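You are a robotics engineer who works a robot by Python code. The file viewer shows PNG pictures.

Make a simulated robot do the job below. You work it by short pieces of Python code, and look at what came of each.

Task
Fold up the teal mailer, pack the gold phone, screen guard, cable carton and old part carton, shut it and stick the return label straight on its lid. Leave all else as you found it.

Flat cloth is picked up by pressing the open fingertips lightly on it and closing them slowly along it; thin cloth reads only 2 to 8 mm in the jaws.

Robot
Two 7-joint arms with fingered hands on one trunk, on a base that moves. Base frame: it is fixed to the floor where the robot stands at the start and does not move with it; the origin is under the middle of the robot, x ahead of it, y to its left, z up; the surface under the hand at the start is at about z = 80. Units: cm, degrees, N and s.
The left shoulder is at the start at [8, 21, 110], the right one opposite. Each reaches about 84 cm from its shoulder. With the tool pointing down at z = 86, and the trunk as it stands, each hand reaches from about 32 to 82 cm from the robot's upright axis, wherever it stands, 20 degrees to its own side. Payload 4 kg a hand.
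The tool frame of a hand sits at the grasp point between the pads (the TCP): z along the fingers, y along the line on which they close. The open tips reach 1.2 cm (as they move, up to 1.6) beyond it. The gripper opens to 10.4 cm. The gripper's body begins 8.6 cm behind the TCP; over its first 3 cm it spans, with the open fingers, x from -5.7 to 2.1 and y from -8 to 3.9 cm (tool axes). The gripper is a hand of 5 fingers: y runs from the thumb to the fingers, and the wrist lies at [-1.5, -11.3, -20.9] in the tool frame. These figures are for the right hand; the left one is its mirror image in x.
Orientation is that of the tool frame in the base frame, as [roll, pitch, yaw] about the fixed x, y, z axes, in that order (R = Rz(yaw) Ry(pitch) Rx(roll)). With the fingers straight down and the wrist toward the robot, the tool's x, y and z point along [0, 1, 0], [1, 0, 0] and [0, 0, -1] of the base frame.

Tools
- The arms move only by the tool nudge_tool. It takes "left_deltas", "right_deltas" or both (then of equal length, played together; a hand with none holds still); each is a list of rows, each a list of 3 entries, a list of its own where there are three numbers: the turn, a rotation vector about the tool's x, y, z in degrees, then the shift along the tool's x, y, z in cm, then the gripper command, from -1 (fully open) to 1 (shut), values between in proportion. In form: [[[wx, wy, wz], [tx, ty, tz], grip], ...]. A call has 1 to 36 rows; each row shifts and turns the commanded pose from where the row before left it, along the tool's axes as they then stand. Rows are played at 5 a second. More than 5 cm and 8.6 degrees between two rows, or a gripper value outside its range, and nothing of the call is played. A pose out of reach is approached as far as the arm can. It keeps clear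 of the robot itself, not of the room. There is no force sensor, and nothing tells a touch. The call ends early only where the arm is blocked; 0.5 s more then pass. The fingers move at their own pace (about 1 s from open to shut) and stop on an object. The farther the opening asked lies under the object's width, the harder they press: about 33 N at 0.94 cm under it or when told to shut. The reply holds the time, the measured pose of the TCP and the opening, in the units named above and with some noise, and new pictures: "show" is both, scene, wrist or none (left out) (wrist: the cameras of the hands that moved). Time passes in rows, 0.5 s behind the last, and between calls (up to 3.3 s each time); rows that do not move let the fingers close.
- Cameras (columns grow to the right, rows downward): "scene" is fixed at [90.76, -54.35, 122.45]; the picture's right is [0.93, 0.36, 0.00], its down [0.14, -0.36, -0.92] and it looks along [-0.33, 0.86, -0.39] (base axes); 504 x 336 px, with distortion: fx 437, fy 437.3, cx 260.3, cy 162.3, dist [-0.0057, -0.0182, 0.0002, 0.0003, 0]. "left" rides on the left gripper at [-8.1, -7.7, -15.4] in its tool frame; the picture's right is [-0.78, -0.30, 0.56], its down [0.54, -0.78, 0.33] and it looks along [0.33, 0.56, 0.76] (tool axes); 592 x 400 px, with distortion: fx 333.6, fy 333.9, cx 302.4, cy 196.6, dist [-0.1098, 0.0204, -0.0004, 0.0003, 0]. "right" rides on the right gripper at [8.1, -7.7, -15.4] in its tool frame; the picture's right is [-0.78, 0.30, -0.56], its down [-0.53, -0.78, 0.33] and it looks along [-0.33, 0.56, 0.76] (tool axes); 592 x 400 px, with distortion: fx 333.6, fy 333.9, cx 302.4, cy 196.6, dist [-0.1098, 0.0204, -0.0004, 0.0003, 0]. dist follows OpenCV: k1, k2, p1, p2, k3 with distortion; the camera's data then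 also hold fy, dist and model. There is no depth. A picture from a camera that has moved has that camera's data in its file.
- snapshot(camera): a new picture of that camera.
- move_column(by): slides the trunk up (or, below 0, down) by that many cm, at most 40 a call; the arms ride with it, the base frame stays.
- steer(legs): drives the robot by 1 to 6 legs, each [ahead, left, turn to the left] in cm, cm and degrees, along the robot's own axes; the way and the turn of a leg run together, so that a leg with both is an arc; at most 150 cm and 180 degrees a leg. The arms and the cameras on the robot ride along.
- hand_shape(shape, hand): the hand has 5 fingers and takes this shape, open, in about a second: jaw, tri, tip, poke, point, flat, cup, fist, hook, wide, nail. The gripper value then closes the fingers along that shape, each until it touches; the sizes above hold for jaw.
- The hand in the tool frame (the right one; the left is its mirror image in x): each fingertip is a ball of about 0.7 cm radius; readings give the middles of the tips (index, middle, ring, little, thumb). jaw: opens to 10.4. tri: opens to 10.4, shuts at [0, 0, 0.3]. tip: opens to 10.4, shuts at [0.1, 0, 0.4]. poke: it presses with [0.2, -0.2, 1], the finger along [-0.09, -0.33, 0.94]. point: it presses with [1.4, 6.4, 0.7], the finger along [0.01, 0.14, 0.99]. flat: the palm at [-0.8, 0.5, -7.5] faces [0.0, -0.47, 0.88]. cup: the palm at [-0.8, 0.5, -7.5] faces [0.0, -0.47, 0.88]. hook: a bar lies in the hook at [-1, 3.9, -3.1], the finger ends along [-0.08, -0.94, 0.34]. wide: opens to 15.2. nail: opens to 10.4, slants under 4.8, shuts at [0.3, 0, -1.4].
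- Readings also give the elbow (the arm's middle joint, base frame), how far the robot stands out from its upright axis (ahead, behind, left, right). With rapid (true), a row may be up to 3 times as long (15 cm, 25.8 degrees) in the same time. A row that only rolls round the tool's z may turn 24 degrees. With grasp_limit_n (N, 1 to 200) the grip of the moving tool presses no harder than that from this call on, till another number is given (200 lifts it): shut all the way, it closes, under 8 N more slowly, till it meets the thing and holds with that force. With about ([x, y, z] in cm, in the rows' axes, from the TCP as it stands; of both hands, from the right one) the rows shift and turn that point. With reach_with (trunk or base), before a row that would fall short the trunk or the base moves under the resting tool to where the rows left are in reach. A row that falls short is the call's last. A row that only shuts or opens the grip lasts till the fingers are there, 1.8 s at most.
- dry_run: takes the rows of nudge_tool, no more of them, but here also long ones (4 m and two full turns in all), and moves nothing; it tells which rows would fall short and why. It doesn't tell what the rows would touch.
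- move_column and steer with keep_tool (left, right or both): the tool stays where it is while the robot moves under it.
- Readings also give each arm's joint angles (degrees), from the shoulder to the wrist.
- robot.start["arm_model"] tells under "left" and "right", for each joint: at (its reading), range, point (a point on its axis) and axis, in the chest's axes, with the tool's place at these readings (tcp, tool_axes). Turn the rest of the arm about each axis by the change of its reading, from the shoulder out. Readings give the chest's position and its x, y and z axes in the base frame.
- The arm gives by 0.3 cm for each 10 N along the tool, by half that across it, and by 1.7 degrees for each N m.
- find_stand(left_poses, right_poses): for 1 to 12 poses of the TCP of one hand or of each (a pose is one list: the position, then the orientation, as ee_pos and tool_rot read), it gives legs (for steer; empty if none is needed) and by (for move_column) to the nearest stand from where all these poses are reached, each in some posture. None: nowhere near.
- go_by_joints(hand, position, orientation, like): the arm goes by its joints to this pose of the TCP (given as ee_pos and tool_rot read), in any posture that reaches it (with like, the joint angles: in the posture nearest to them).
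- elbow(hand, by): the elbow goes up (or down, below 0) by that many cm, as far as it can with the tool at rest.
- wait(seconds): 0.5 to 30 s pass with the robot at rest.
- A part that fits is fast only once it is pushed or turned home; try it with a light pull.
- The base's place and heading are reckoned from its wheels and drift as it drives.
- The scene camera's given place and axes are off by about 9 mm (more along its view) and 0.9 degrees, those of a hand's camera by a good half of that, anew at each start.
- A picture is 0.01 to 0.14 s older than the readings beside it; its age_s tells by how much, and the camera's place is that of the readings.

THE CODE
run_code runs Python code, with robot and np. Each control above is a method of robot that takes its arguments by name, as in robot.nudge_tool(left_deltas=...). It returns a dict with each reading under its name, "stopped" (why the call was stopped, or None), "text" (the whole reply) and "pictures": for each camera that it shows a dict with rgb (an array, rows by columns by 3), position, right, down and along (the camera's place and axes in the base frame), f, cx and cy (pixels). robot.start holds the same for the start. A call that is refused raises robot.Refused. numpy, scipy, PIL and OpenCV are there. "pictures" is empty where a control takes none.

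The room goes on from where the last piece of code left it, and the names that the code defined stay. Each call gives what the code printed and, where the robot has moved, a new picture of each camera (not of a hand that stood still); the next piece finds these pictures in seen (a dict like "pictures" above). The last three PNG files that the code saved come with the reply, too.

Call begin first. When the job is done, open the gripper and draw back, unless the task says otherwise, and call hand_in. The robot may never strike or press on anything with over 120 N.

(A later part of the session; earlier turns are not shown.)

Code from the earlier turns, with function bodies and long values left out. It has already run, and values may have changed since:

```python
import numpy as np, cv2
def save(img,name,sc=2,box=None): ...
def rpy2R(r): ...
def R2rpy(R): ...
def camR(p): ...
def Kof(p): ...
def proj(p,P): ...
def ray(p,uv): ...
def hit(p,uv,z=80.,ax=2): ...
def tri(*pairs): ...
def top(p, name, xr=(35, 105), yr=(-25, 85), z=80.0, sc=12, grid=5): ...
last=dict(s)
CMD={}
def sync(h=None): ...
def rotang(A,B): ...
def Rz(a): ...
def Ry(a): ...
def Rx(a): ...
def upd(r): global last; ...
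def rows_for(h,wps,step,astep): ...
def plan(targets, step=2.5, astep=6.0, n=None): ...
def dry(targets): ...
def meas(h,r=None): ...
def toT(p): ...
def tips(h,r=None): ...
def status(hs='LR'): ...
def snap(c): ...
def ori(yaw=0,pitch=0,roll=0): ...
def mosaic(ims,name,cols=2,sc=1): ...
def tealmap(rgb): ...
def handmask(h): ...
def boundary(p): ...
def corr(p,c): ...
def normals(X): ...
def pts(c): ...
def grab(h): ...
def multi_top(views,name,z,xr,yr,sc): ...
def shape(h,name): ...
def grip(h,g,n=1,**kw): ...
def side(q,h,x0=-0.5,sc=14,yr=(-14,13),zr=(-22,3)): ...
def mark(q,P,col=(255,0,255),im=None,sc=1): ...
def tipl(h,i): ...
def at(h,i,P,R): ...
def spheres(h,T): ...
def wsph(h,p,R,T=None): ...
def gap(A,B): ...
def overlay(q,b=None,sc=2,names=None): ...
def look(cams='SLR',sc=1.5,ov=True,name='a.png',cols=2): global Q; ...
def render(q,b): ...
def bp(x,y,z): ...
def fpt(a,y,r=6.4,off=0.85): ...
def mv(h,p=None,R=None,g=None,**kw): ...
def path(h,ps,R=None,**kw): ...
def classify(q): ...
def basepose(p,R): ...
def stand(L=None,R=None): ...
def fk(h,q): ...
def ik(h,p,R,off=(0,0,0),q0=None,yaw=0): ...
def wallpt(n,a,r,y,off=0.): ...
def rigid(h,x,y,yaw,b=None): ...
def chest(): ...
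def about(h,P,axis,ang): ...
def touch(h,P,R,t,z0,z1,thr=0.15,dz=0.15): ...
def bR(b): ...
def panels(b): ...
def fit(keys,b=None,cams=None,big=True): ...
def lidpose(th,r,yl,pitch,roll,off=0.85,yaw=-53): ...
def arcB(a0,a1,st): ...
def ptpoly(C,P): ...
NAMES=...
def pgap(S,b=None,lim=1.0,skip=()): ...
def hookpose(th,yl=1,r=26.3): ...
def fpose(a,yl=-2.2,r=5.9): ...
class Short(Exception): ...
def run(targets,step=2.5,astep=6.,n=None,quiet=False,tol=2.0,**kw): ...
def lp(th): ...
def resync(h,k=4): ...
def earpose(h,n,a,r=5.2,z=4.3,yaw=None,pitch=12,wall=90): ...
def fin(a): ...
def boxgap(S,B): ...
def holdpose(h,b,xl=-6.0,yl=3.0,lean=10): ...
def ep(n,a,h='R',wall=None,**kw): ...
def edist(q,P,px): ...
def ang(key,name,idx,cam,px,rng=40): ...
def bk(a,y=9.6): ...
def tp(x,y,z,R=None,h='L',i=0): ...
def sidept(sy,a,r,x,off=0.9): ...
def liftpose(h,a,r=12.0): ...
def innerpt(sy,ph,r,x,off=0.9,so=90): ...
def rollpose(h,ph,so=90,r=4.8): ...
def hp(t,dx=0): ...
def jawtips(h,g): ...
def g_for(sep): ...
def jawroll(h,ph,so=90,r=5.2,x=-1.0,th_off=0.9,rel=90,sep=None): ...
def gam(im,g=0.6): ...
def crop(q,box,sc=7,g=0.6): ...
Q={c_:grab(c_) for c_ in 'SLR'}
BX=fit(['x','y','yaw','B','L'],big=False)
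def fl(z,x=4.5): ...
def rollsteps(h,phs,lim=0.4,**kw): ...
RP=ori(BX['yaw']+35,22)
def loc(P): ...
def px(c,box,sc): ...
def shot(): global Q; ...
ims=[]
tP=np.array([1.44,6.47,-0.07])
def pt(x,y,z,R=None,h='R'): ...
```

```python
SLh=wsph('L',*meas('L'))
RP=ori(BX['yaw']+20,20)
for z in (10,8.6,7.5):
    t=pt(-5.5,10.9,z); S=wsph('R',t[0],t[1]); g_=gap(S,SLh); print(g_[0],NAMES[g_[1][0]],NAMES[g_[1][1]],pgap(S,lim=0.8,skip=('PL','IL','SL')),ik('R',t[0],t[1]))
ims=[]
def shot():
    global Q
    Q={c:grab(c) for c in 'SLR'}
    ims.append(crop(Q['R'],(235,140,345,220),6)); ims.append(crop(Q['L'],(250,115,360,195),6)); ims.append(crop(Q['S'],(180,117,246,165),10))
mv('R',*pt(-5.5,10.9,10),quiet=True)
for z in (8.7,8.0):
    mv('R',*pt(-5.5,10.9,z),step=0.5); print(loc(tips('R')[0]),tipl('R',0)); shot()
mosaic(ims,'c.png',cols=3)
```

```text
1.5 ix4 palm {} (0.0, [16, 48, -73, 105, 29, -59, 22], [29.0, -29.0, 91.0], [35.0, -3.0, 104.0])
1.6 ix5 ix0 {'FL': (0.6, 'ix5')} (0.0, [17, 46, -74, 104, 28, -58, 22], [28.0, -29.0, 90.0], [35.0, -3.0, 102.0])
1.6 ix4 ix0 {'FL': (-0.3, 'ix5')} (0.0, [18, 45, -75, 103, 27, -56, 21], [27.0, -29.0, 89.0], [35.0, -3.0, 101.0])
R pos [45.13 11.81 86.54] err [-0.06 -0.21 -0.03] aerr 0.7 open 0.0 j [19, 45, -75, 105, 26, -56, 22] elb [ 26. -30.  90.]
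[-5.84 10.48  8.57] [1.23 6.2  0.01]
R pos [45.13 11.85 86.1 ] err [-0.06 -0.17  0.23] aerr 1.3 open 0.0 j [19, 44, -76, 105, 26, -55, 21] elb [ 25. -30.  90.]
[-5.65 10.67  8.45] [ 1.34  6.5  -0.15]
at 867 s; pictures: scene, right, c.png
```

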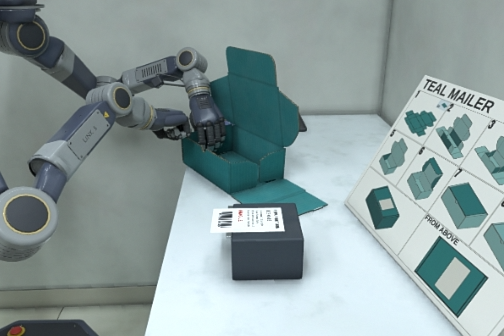

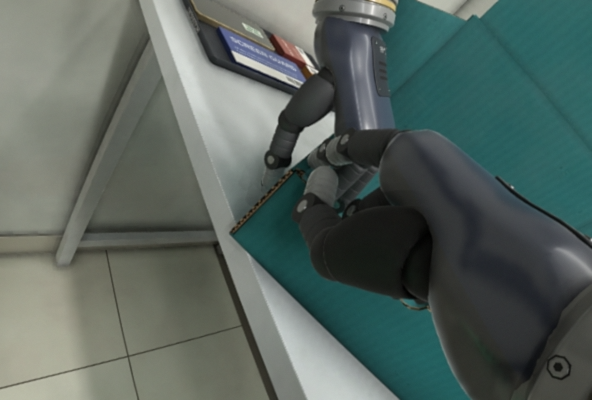

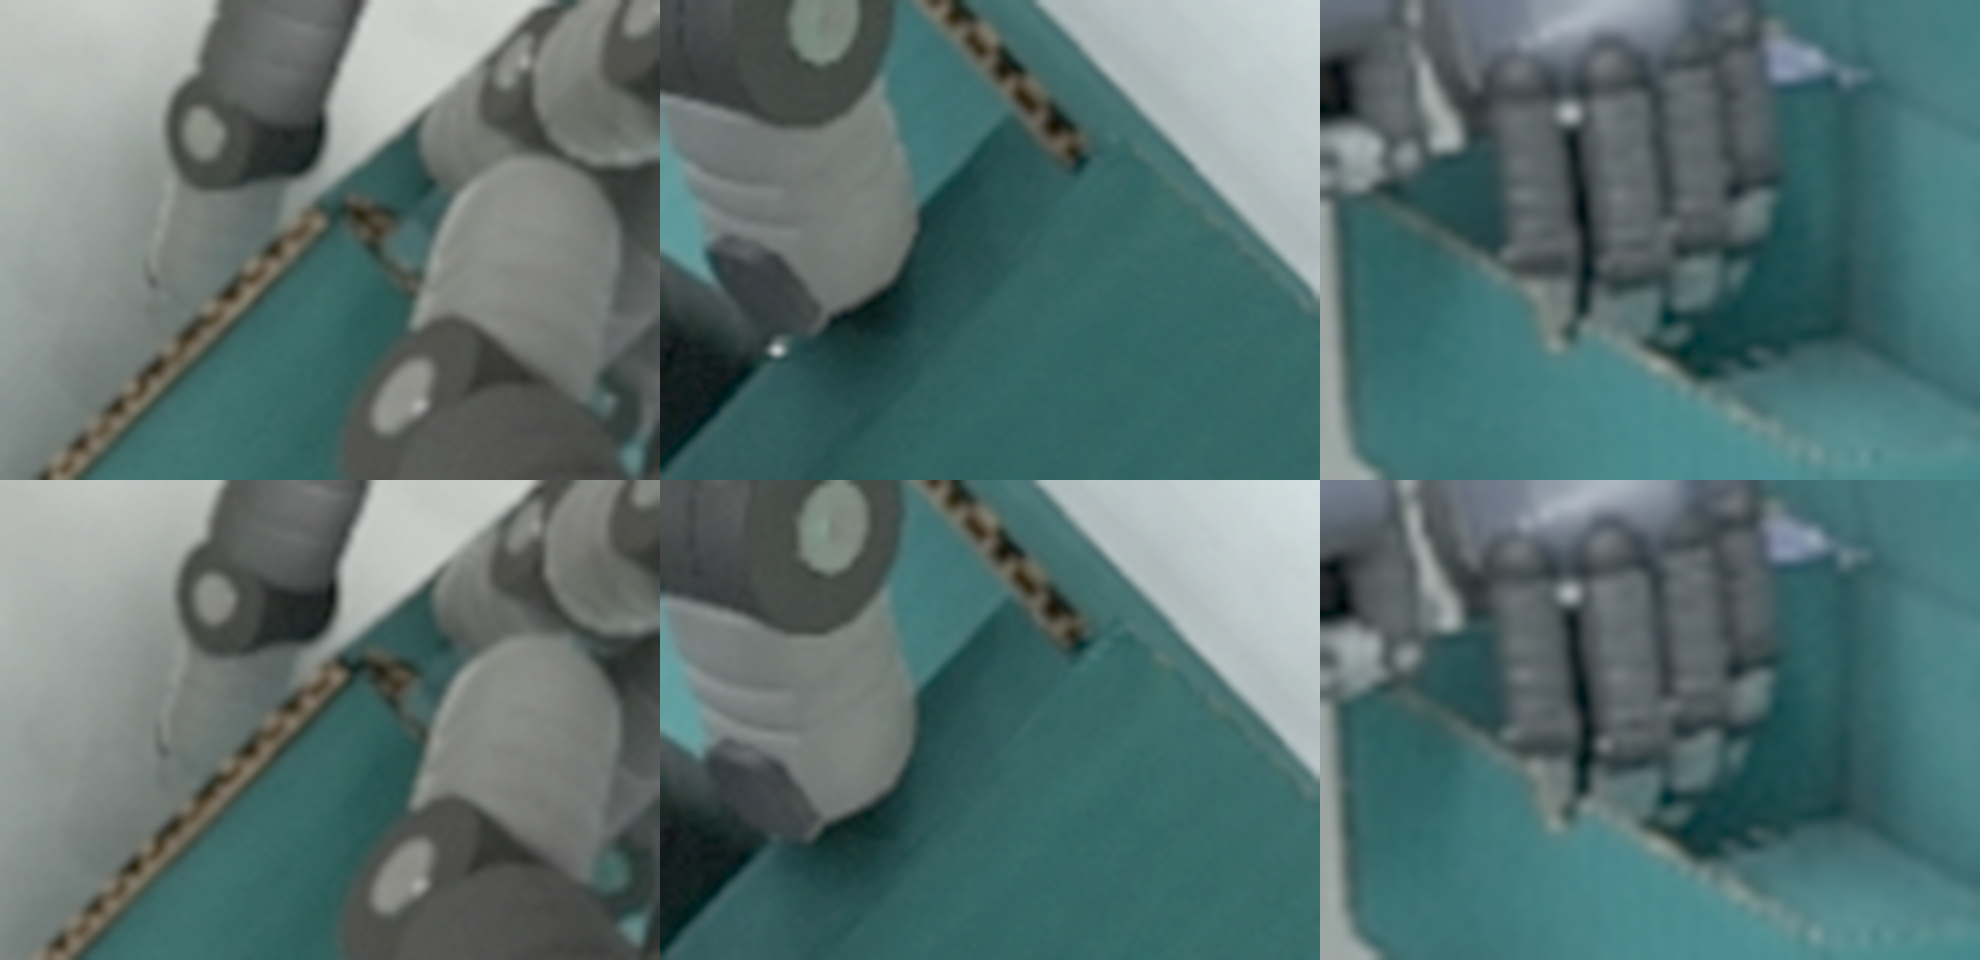

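```python
ims=ims[3:]
for z in (7.4,6.8):
    mv('R',*pt(-5.5,10.9,z),step=0.3); print(loc(tips('R')[0]),tipl('R',0),last['left_opening']); shot()
mosaic(ims,'c.png',cols=3)
```

```text
R pos [45.32 11.85 85.72] err [ 0.12 -0.16  0.45] aerr 1.8 open 0.0 j [20, 43, -76, 105, 25, -54, 21] elb [ 25. -30.  90.]
[-5.46 10.71  8.13] [ 1.48  6.59 -0.12] 1.02
R pos [45.15 11.88 85.5 ] err [-0.04 -0.14  0.83] aerr 2.7 open 0.0 j [21, 42, -76, 105, 24, -52, 20] elb [ 25. -30.  89.]
[-5.55 10.84  8.16] [ 1.49  6.73 -0.22] 1.01
at 869 s; pictures: scene, right, c.png
```

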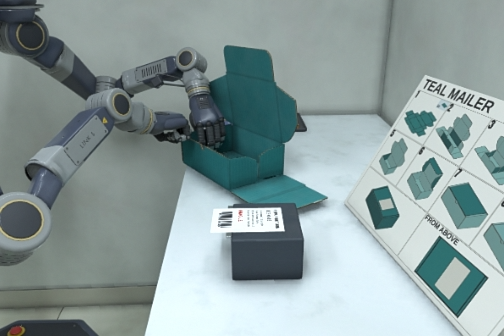

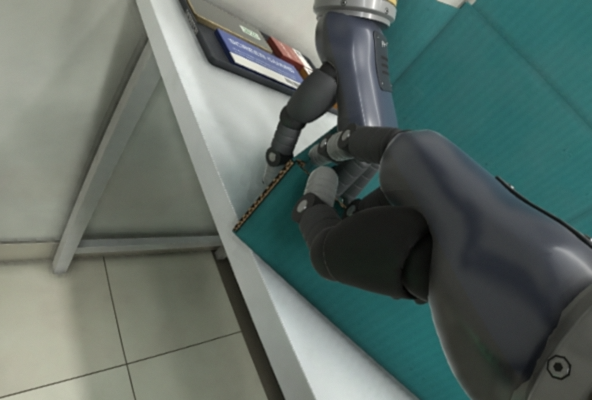

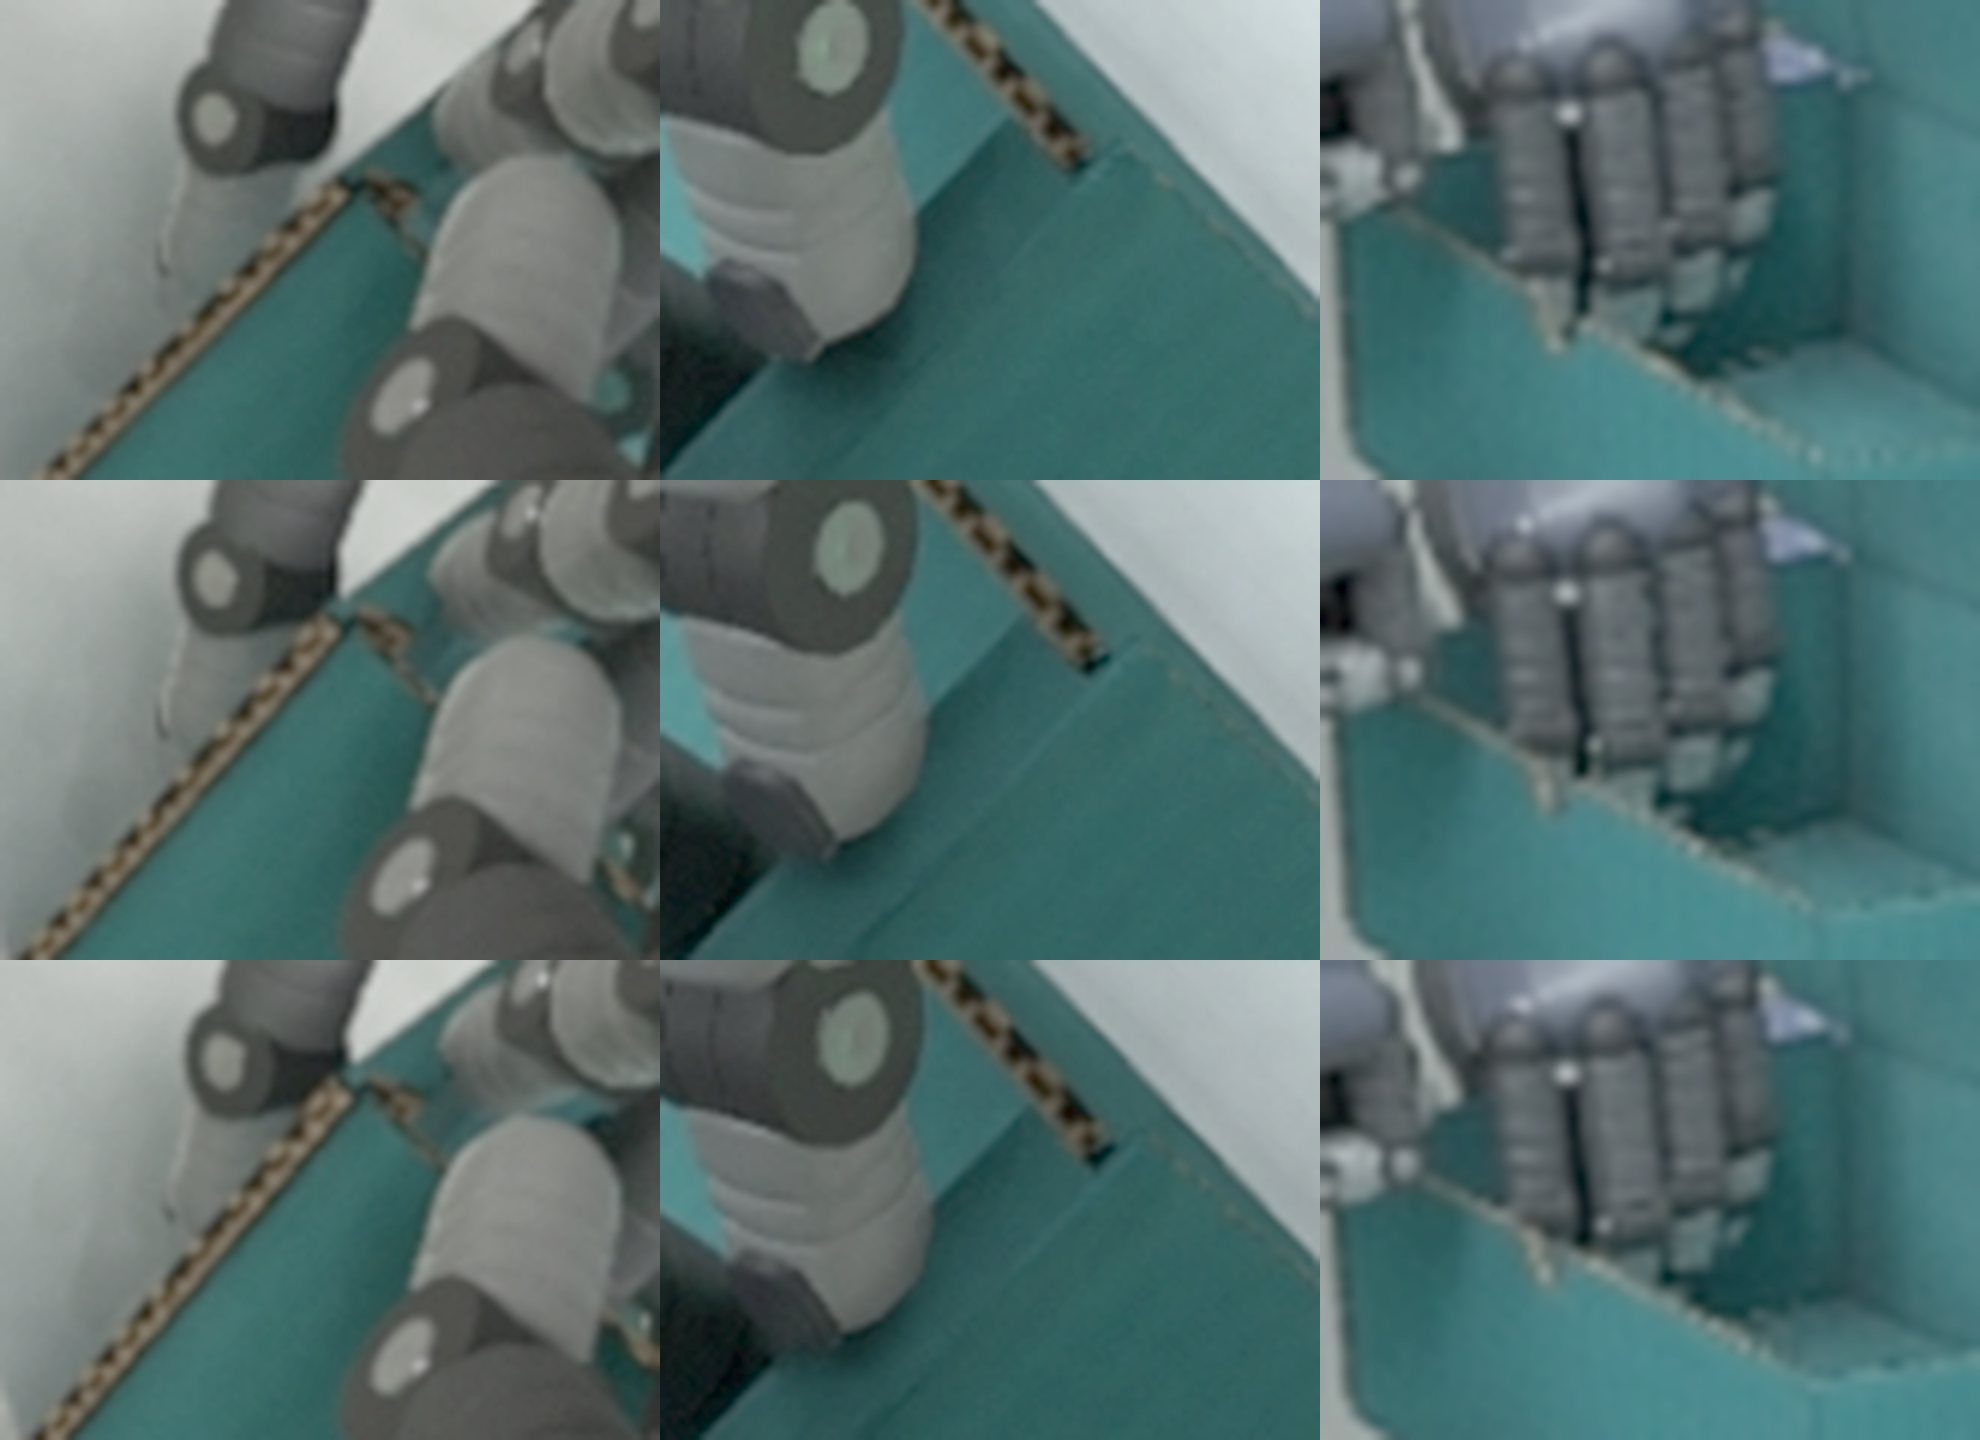

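```python
ims=ims[6:]
mv('R',*pt(-5.5,10.7,7.8),step=0.4,quiet=True); shot()
mv('R',*pt(-5.7,10.7,10),step=0.7,quiet=True); shot()
grip('L',0.5); shot()
mosaic(ims,'c.png',cols=3); status()
```

```text
L pos [50.81 20.03 82.2 ] err [ 0.01 -0.27 -0.04] aerr 0.5 open 2.46 j [52, 52, -61, 86, 75, -85, -51] elb [20. 40. 93.]
R pos [45.11 11.57 87.82] err [-0.02 -0.18 -0.05] aerr 0.5 open 0.0 j [18, 47, -74, 107, 28, -58, 23] elb [ 27. -30.  91.]
at 873 s; pictures: scene, right, left, c.png
```

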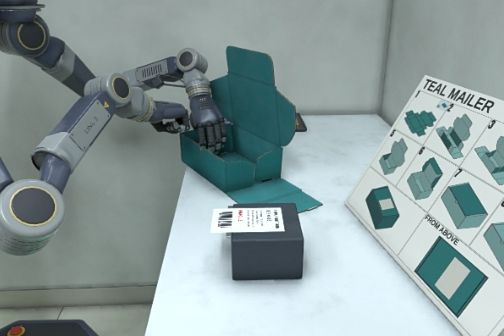

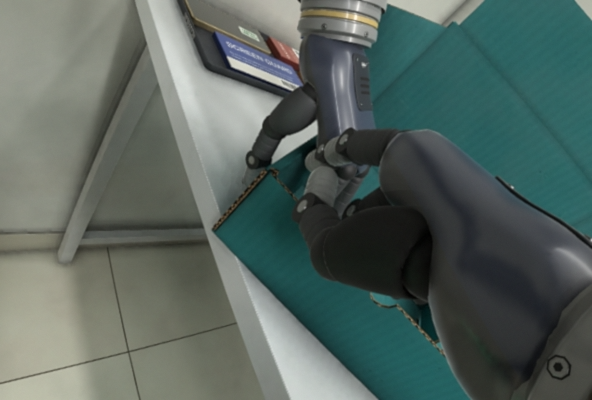

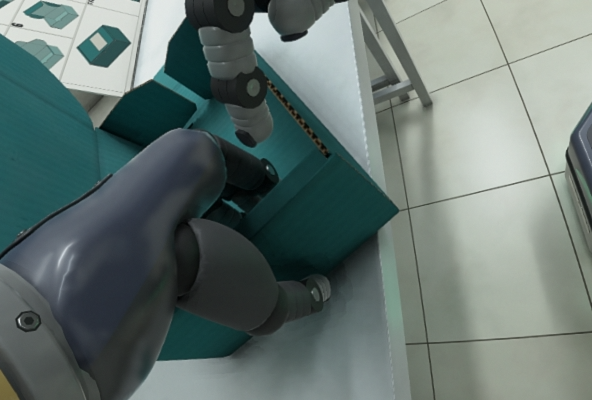

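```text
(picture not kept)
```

```python
mv('R',CMD['R'][0]+np.array([-3,-2,3]),quiet=True)
grip('L',1.0,grasp_limit_n=200); status('L')
d=np.array([2.5,5,0])
print(ik('L',CMD['L'][0]+d,CMD['L'][1]))
mv('L',CMD['L'][0]+d+[0,0,0.1],step=1.0)
look('SLR',1.5,ov=False)
BX.update(fit(['x','y','yaw','B','L'],b=dict(BX,x=BX['x']+2.2,y=BX['y']+5,yaw=29),big=True))
look('SLR',1.5)
```

```text
L pos [50.81 20.02 82.19] err [ 0.01 -0.28 -0.05] aerr 0.5 open 2.12 j [52, 52, -61, 86, 75, -85, -51] elb [20. 40. 93.]
(0.0, [52, 56, -58, 74, 80, -87, -61], [23.0, 41.0, 94.0], [51.0, 36.0, 103.0])
L pos [53.21 25.18 82.28] err [-0.09 -0.12 -0.06] aerr 0.4 open 0.9 j [52, 55, -57, 76, 78, -88, -60] elb [21. 41. 94.]
fit 3278 {'x': 59.2, 'y': 15.2, 'yaw': 22.2, 'B': 89.8, 'L': 3.6}
at 876 s; pictures: scene, right, left, a.png
```

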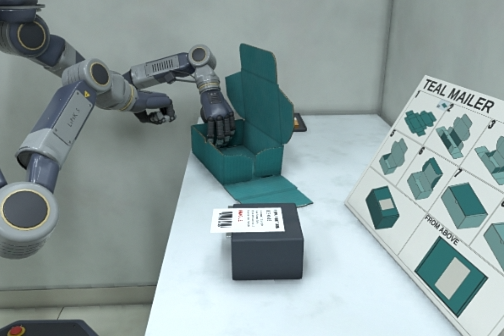

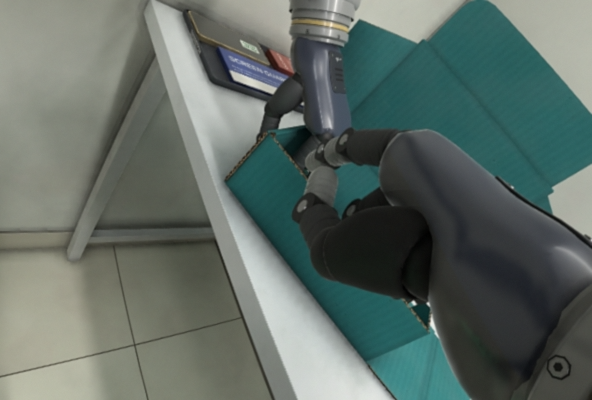

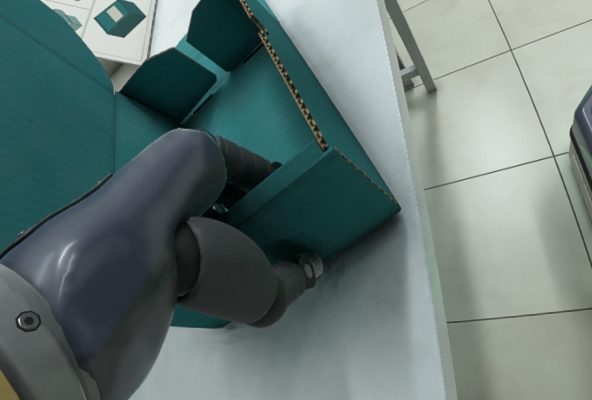

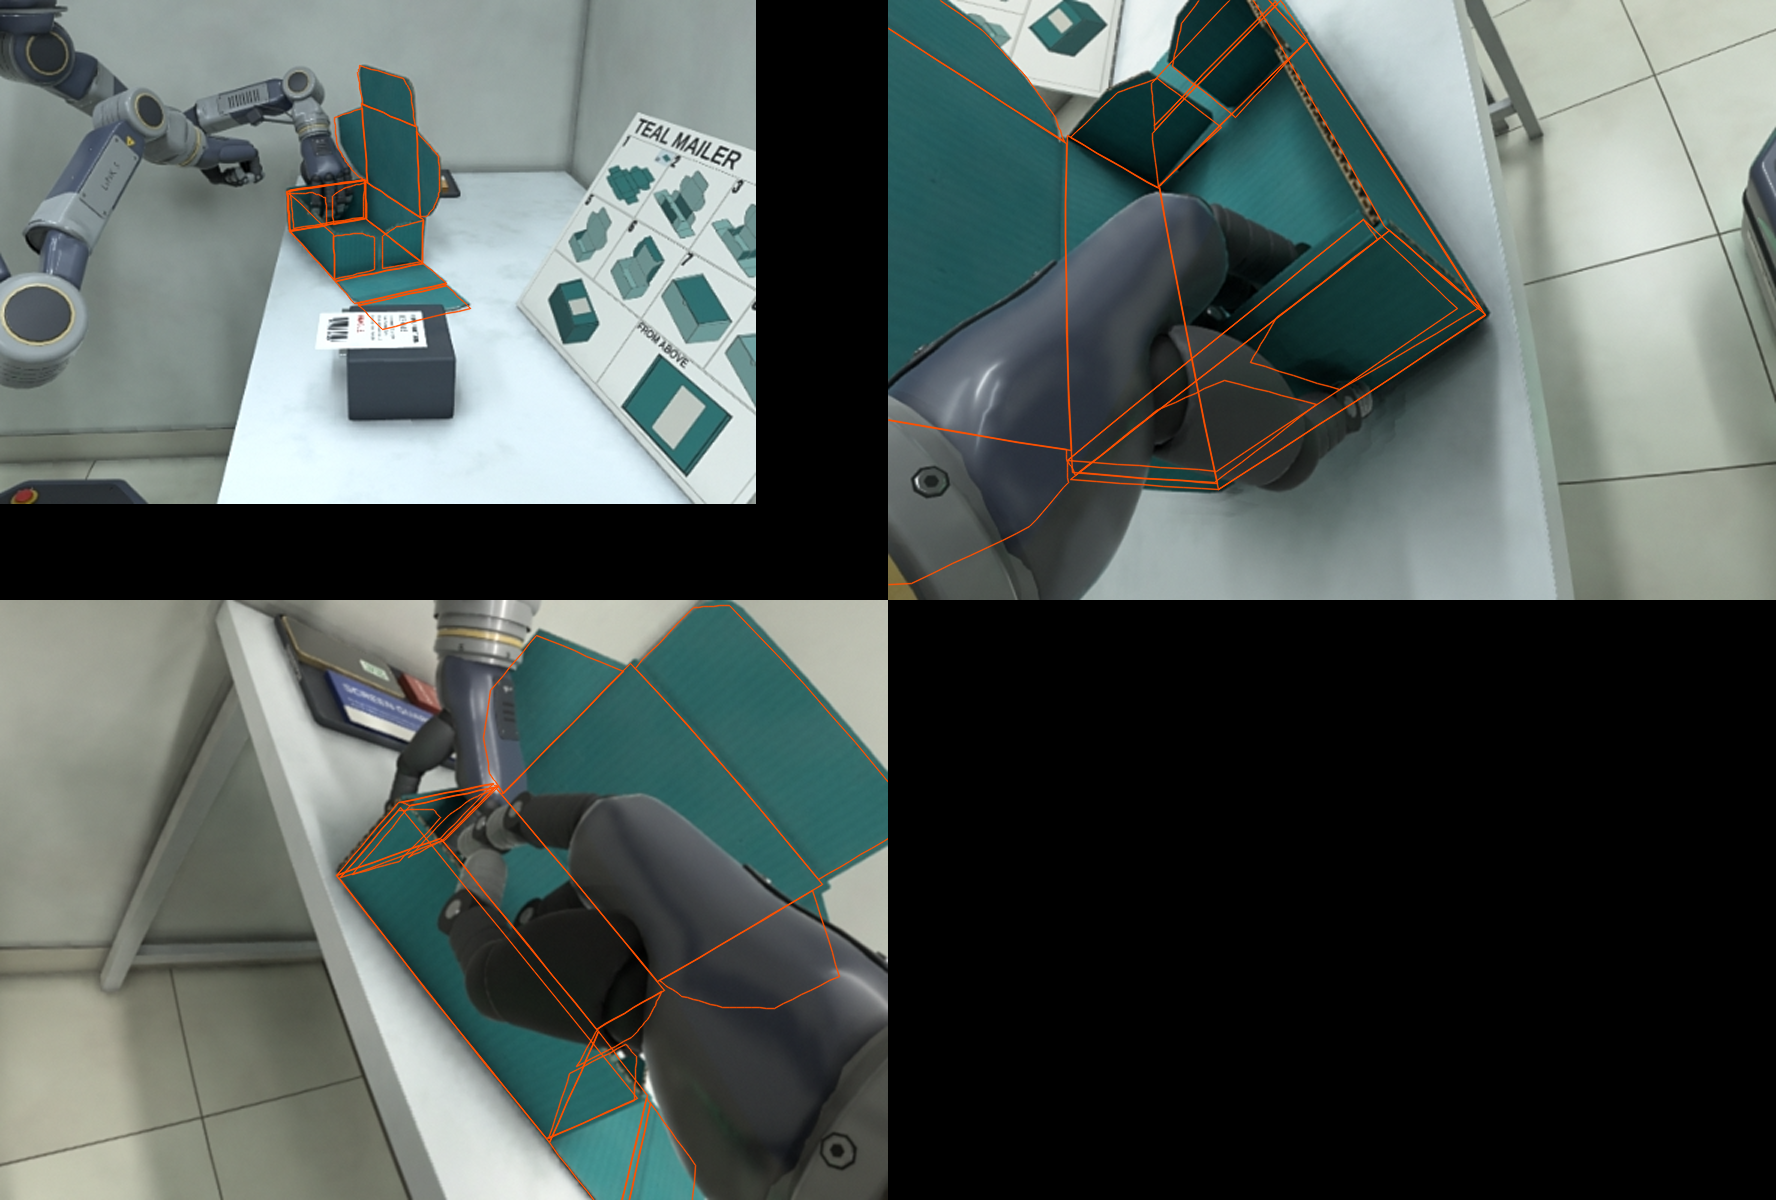

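```python
SLh=wsph('L',*meas('L'))
RP=ori(BX['yaw']+28,18)
for z in (10,8.6,7.5):
    t=pt(-5.5,10.9,z); S=wsph('R',t[0],t[1]); g_=gap(S,SLh); print(g_[0],NAMES[g_[1][0]],NAMES[g_[1][1]],pgap(S,lim=0.8,skip=('PL','IL','SL')),ik('R',t[0],t[1]))
ims=[]
def shot():
    global Q
    Q={c:grab(c) for c in 'SLR'}
    ims.append(crop(Q['R'],(235,140,345,220),6)); ims.append(crop(Q['L'],(250,115,360,195),6)); ims.append(crop(Q['S'],(188,112,254,160),10))
run({'R':[pt(-7.5,8,12),pt(-5.5,10.9,10)]},quiet=True)
for z in (8.7,7.8):
    mv('R',*pt(-5.5,10.85,z),step=0.5); print(loc(tips('R')[0]),tipl('R',0),last['left_opening']); shot()
mosaic(ims,'c.png',cols=3)
```

```text
1.4 ix4 palm {} (0.0, [2, 55, -69, 93, 28, -60, 30], [33.0, -24.0, 93.0], [37.0, 3.0, 104.0])
1.8 ix3 palm {'FL': (0.7, 'ix5')} (0.0, [3, 53, -70, 92, 27, -58, 29], [32.0, -24.0, 93.0], [37.0, 3.0, 103.0])
1.8 ix4 ix0 {'F': (0.7, 'md2'), 'FL': (-0.3, 'ix5')} (0.0, [3, 52, -71, 92, 25, -57, 29], [32.0, -25.0, 92.0], [37.0, 3.0, 102.0])
R pos [47.18 17.32 86.68] err [-0.   -0.17 -0.1 ] aerr 0.8 open 0.0 j [4, 52, -70, 94, 25, -58, 29] elb [ 29. -25.  93.]
[-5.72 10.7   8.7 ] [ 1.49  6.38 -0.14] 0.84
R pos [47.02 17.41 86.28] err [-0.16 -0.08  0.4 ] aerr 1.5 open 0.0 j [4, 50, -70, 94, 23, -56, 29] elb [ 29. -25.  92.]
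[-5.78 10.85  8.42] [ 1.47  6.48 -0.14] 0.85
at 880 s; pictures: scene, right, c.png
```

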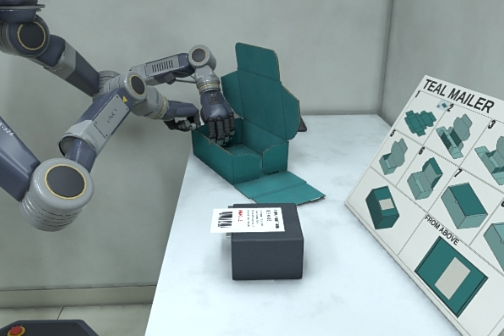

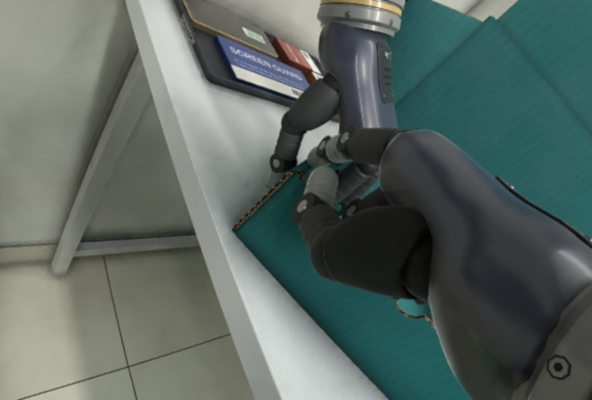

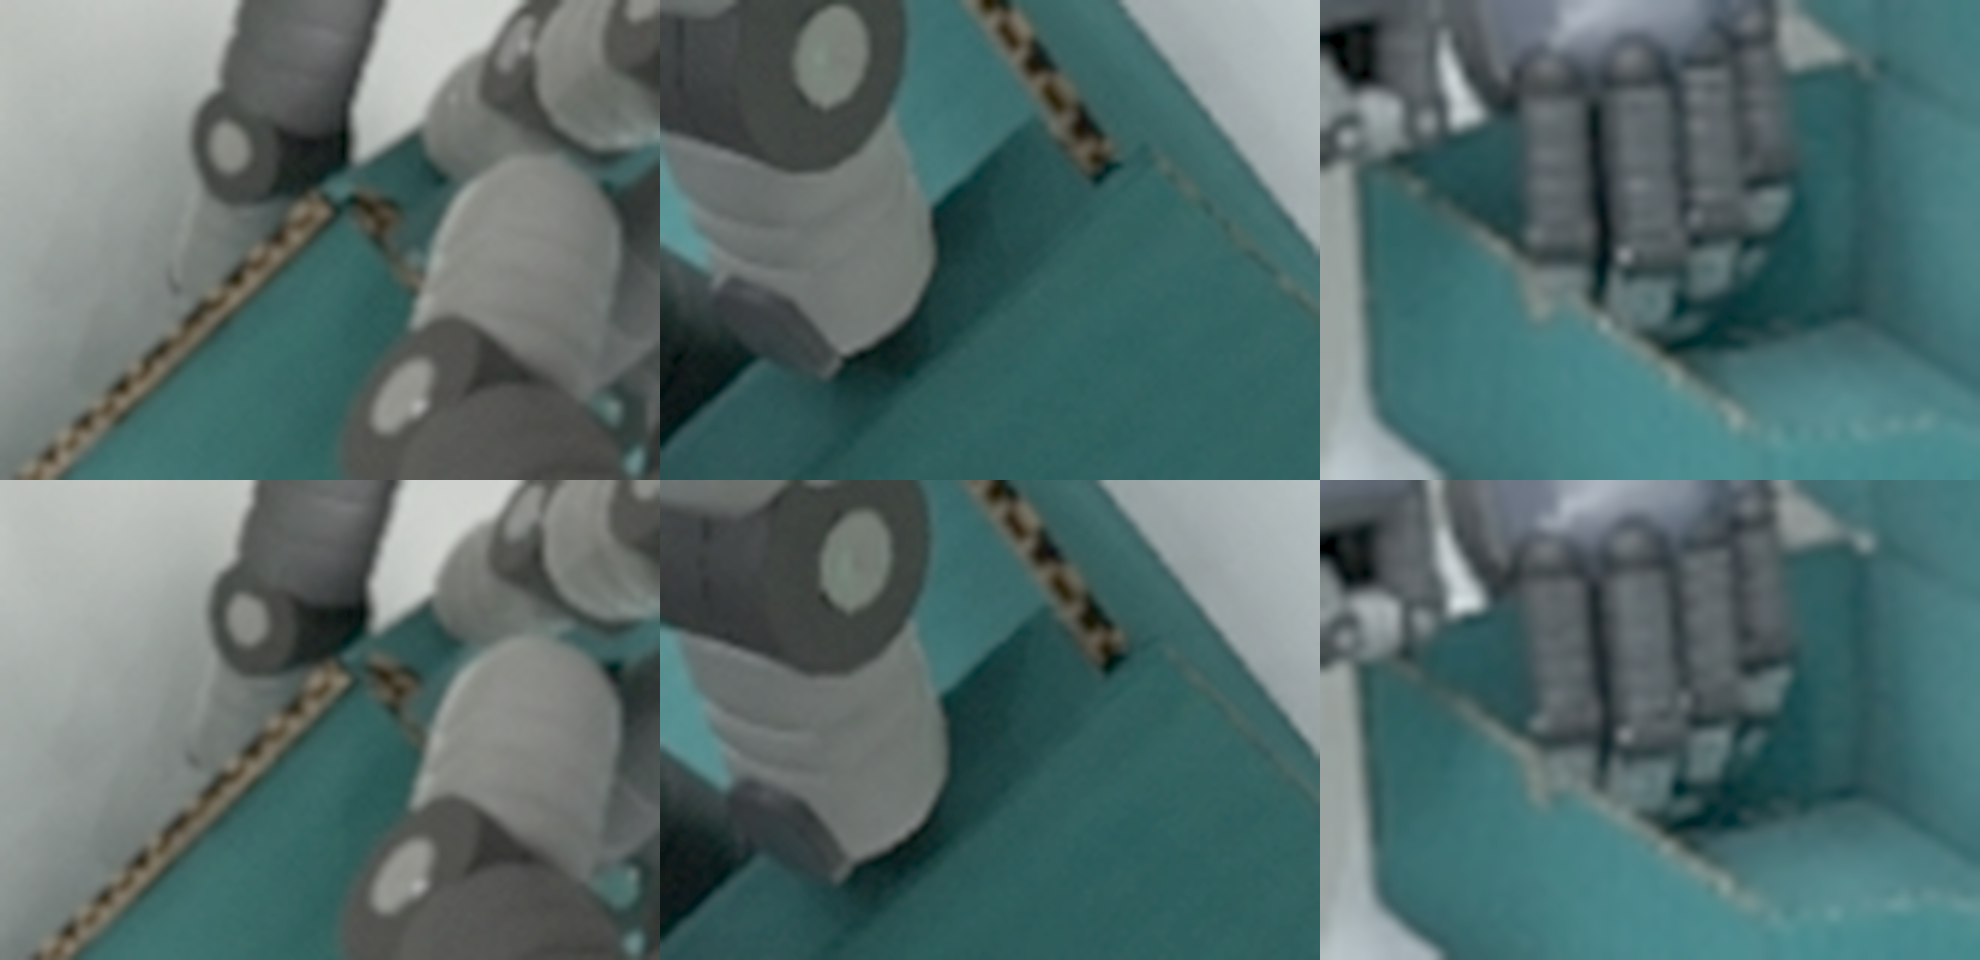

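```python
ims=[]
mv('R',*pt(-5.5,10.7,7.1),step=0.3); print(loc(tips('R')[0]),tipl('R',0),last['left_opening']); shot()
for k in range(2):
    grip('L',0.80); print(loc(tips('R')[0]),last['left_opening'])
    grip('L',1.0,n=3); print(loc(tips('R')[0]),last['left_opening']); shot()
status()
mosaic(ims,'c.png',cols=3)
```

```text
R pos [47.13 17.54 85.96] err [-0.11  0.18  0.78] aerr 2.6 open 0.0 j [5, 49, -70, 94, 23, -54, 28] elb [ 29. -25.  92.]
[-5.45 11.09  8.37] [ 1.49  6.8  -0.19] 0.86
[-5.65 11.03  8.32] 1.26
[-5.89 10.73  8.29] 0.76
[-5.9  10.66  8.21] 1.2
[-5.96 10.66  8.19] 0.68
L pos [53.45 25.06 82.34] err [ 0.15 -0.24  0.  ] aerr 0.7 open 0.68 j [52, 56, -57, 75, 78, -87, -60] elb [21. 41. 94.]
R pos [47.06 17.44 86.16] err [-0.18  0.08  0.98] aerr 2.8 open 9.64 j [5, 49, -70, 94, 22, -54, 28] elb [ 29. -25.  92.]
at 885 s; pictures: scene, right, c.png
```

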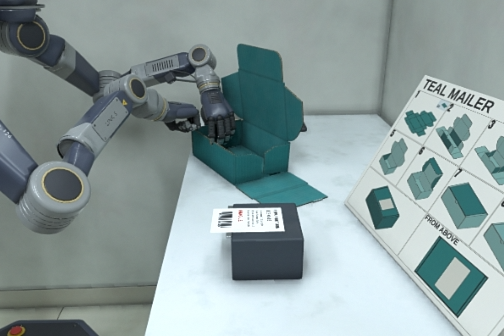

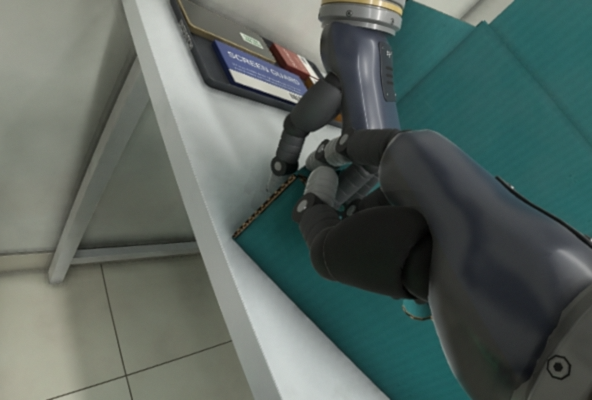

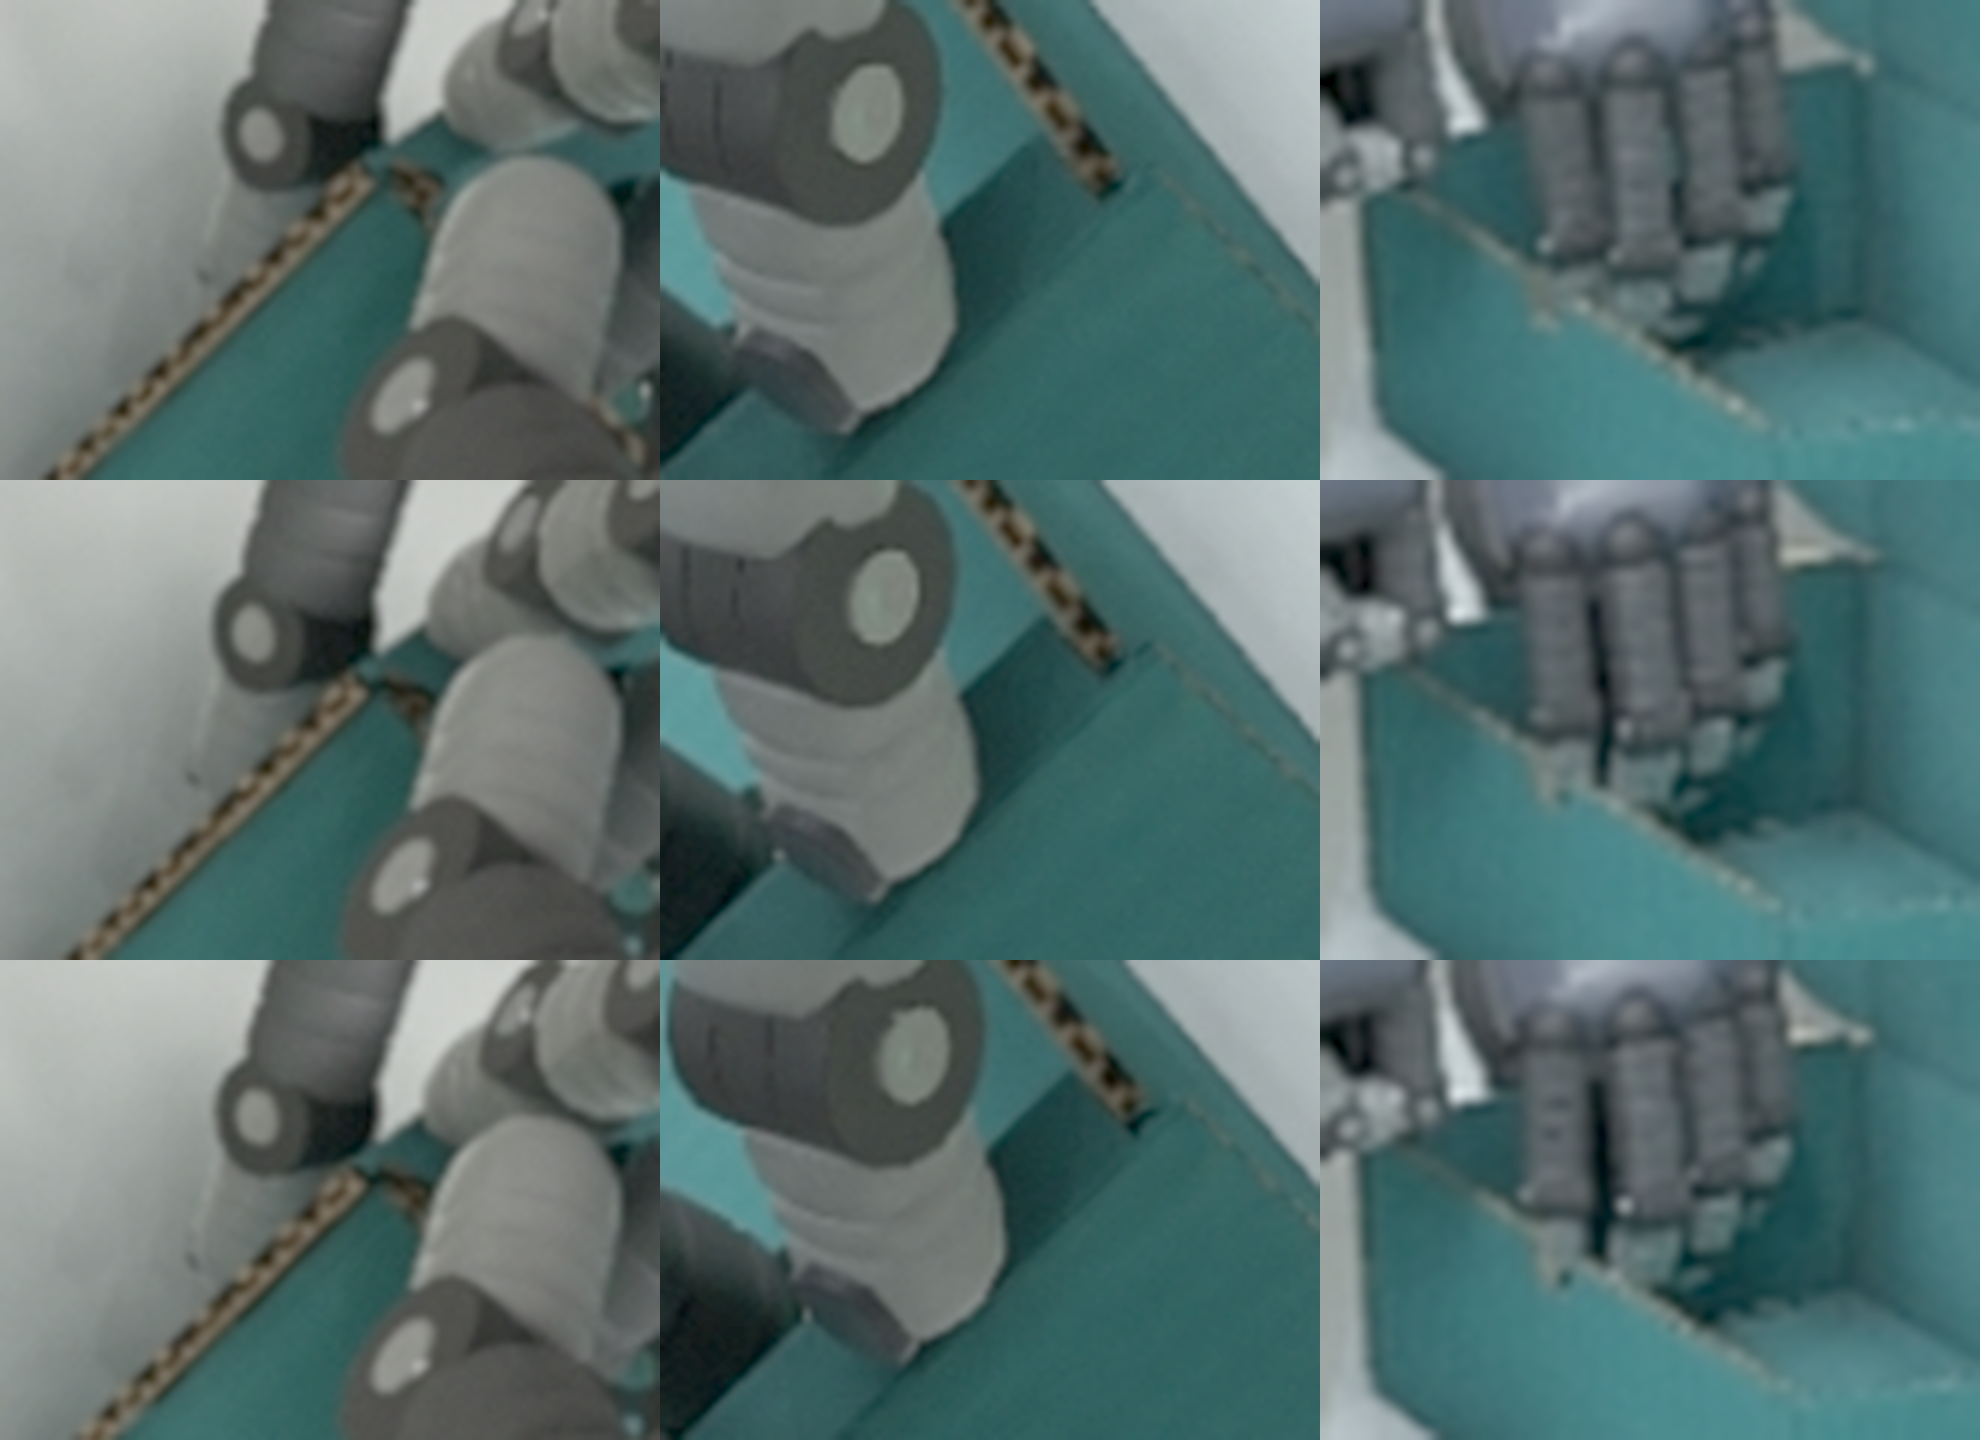

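```python
ims=[]
mv('R',*pt(-5.6,10.65,7.6),step=0.3,quiet=True)
grip('L',0.45,n=3); shot()
mv('R',*pt(-5.7,10.65,10),step=0.6,quiet=True); shot()
mosaic(ims,'c.png',cols=3); status()
```

```text
L pos [53.22 25.09 82.31] err [-0.08 -0.21 -0.03] aerr 0.4 open 2.85 j [52, 55, -57, 76, 78, -88, -60] elb [21. 41. 94.]
R pos [46.99 17.14 88.06] err [-0.09 -0.09 -0.02] aerr 0.5 open 9.64 j [4, 54, -69, 95, 26, -60, 29] elb [ 30. -25.  94.]
at 889 s; pictures: scene, right, left, c.png
```

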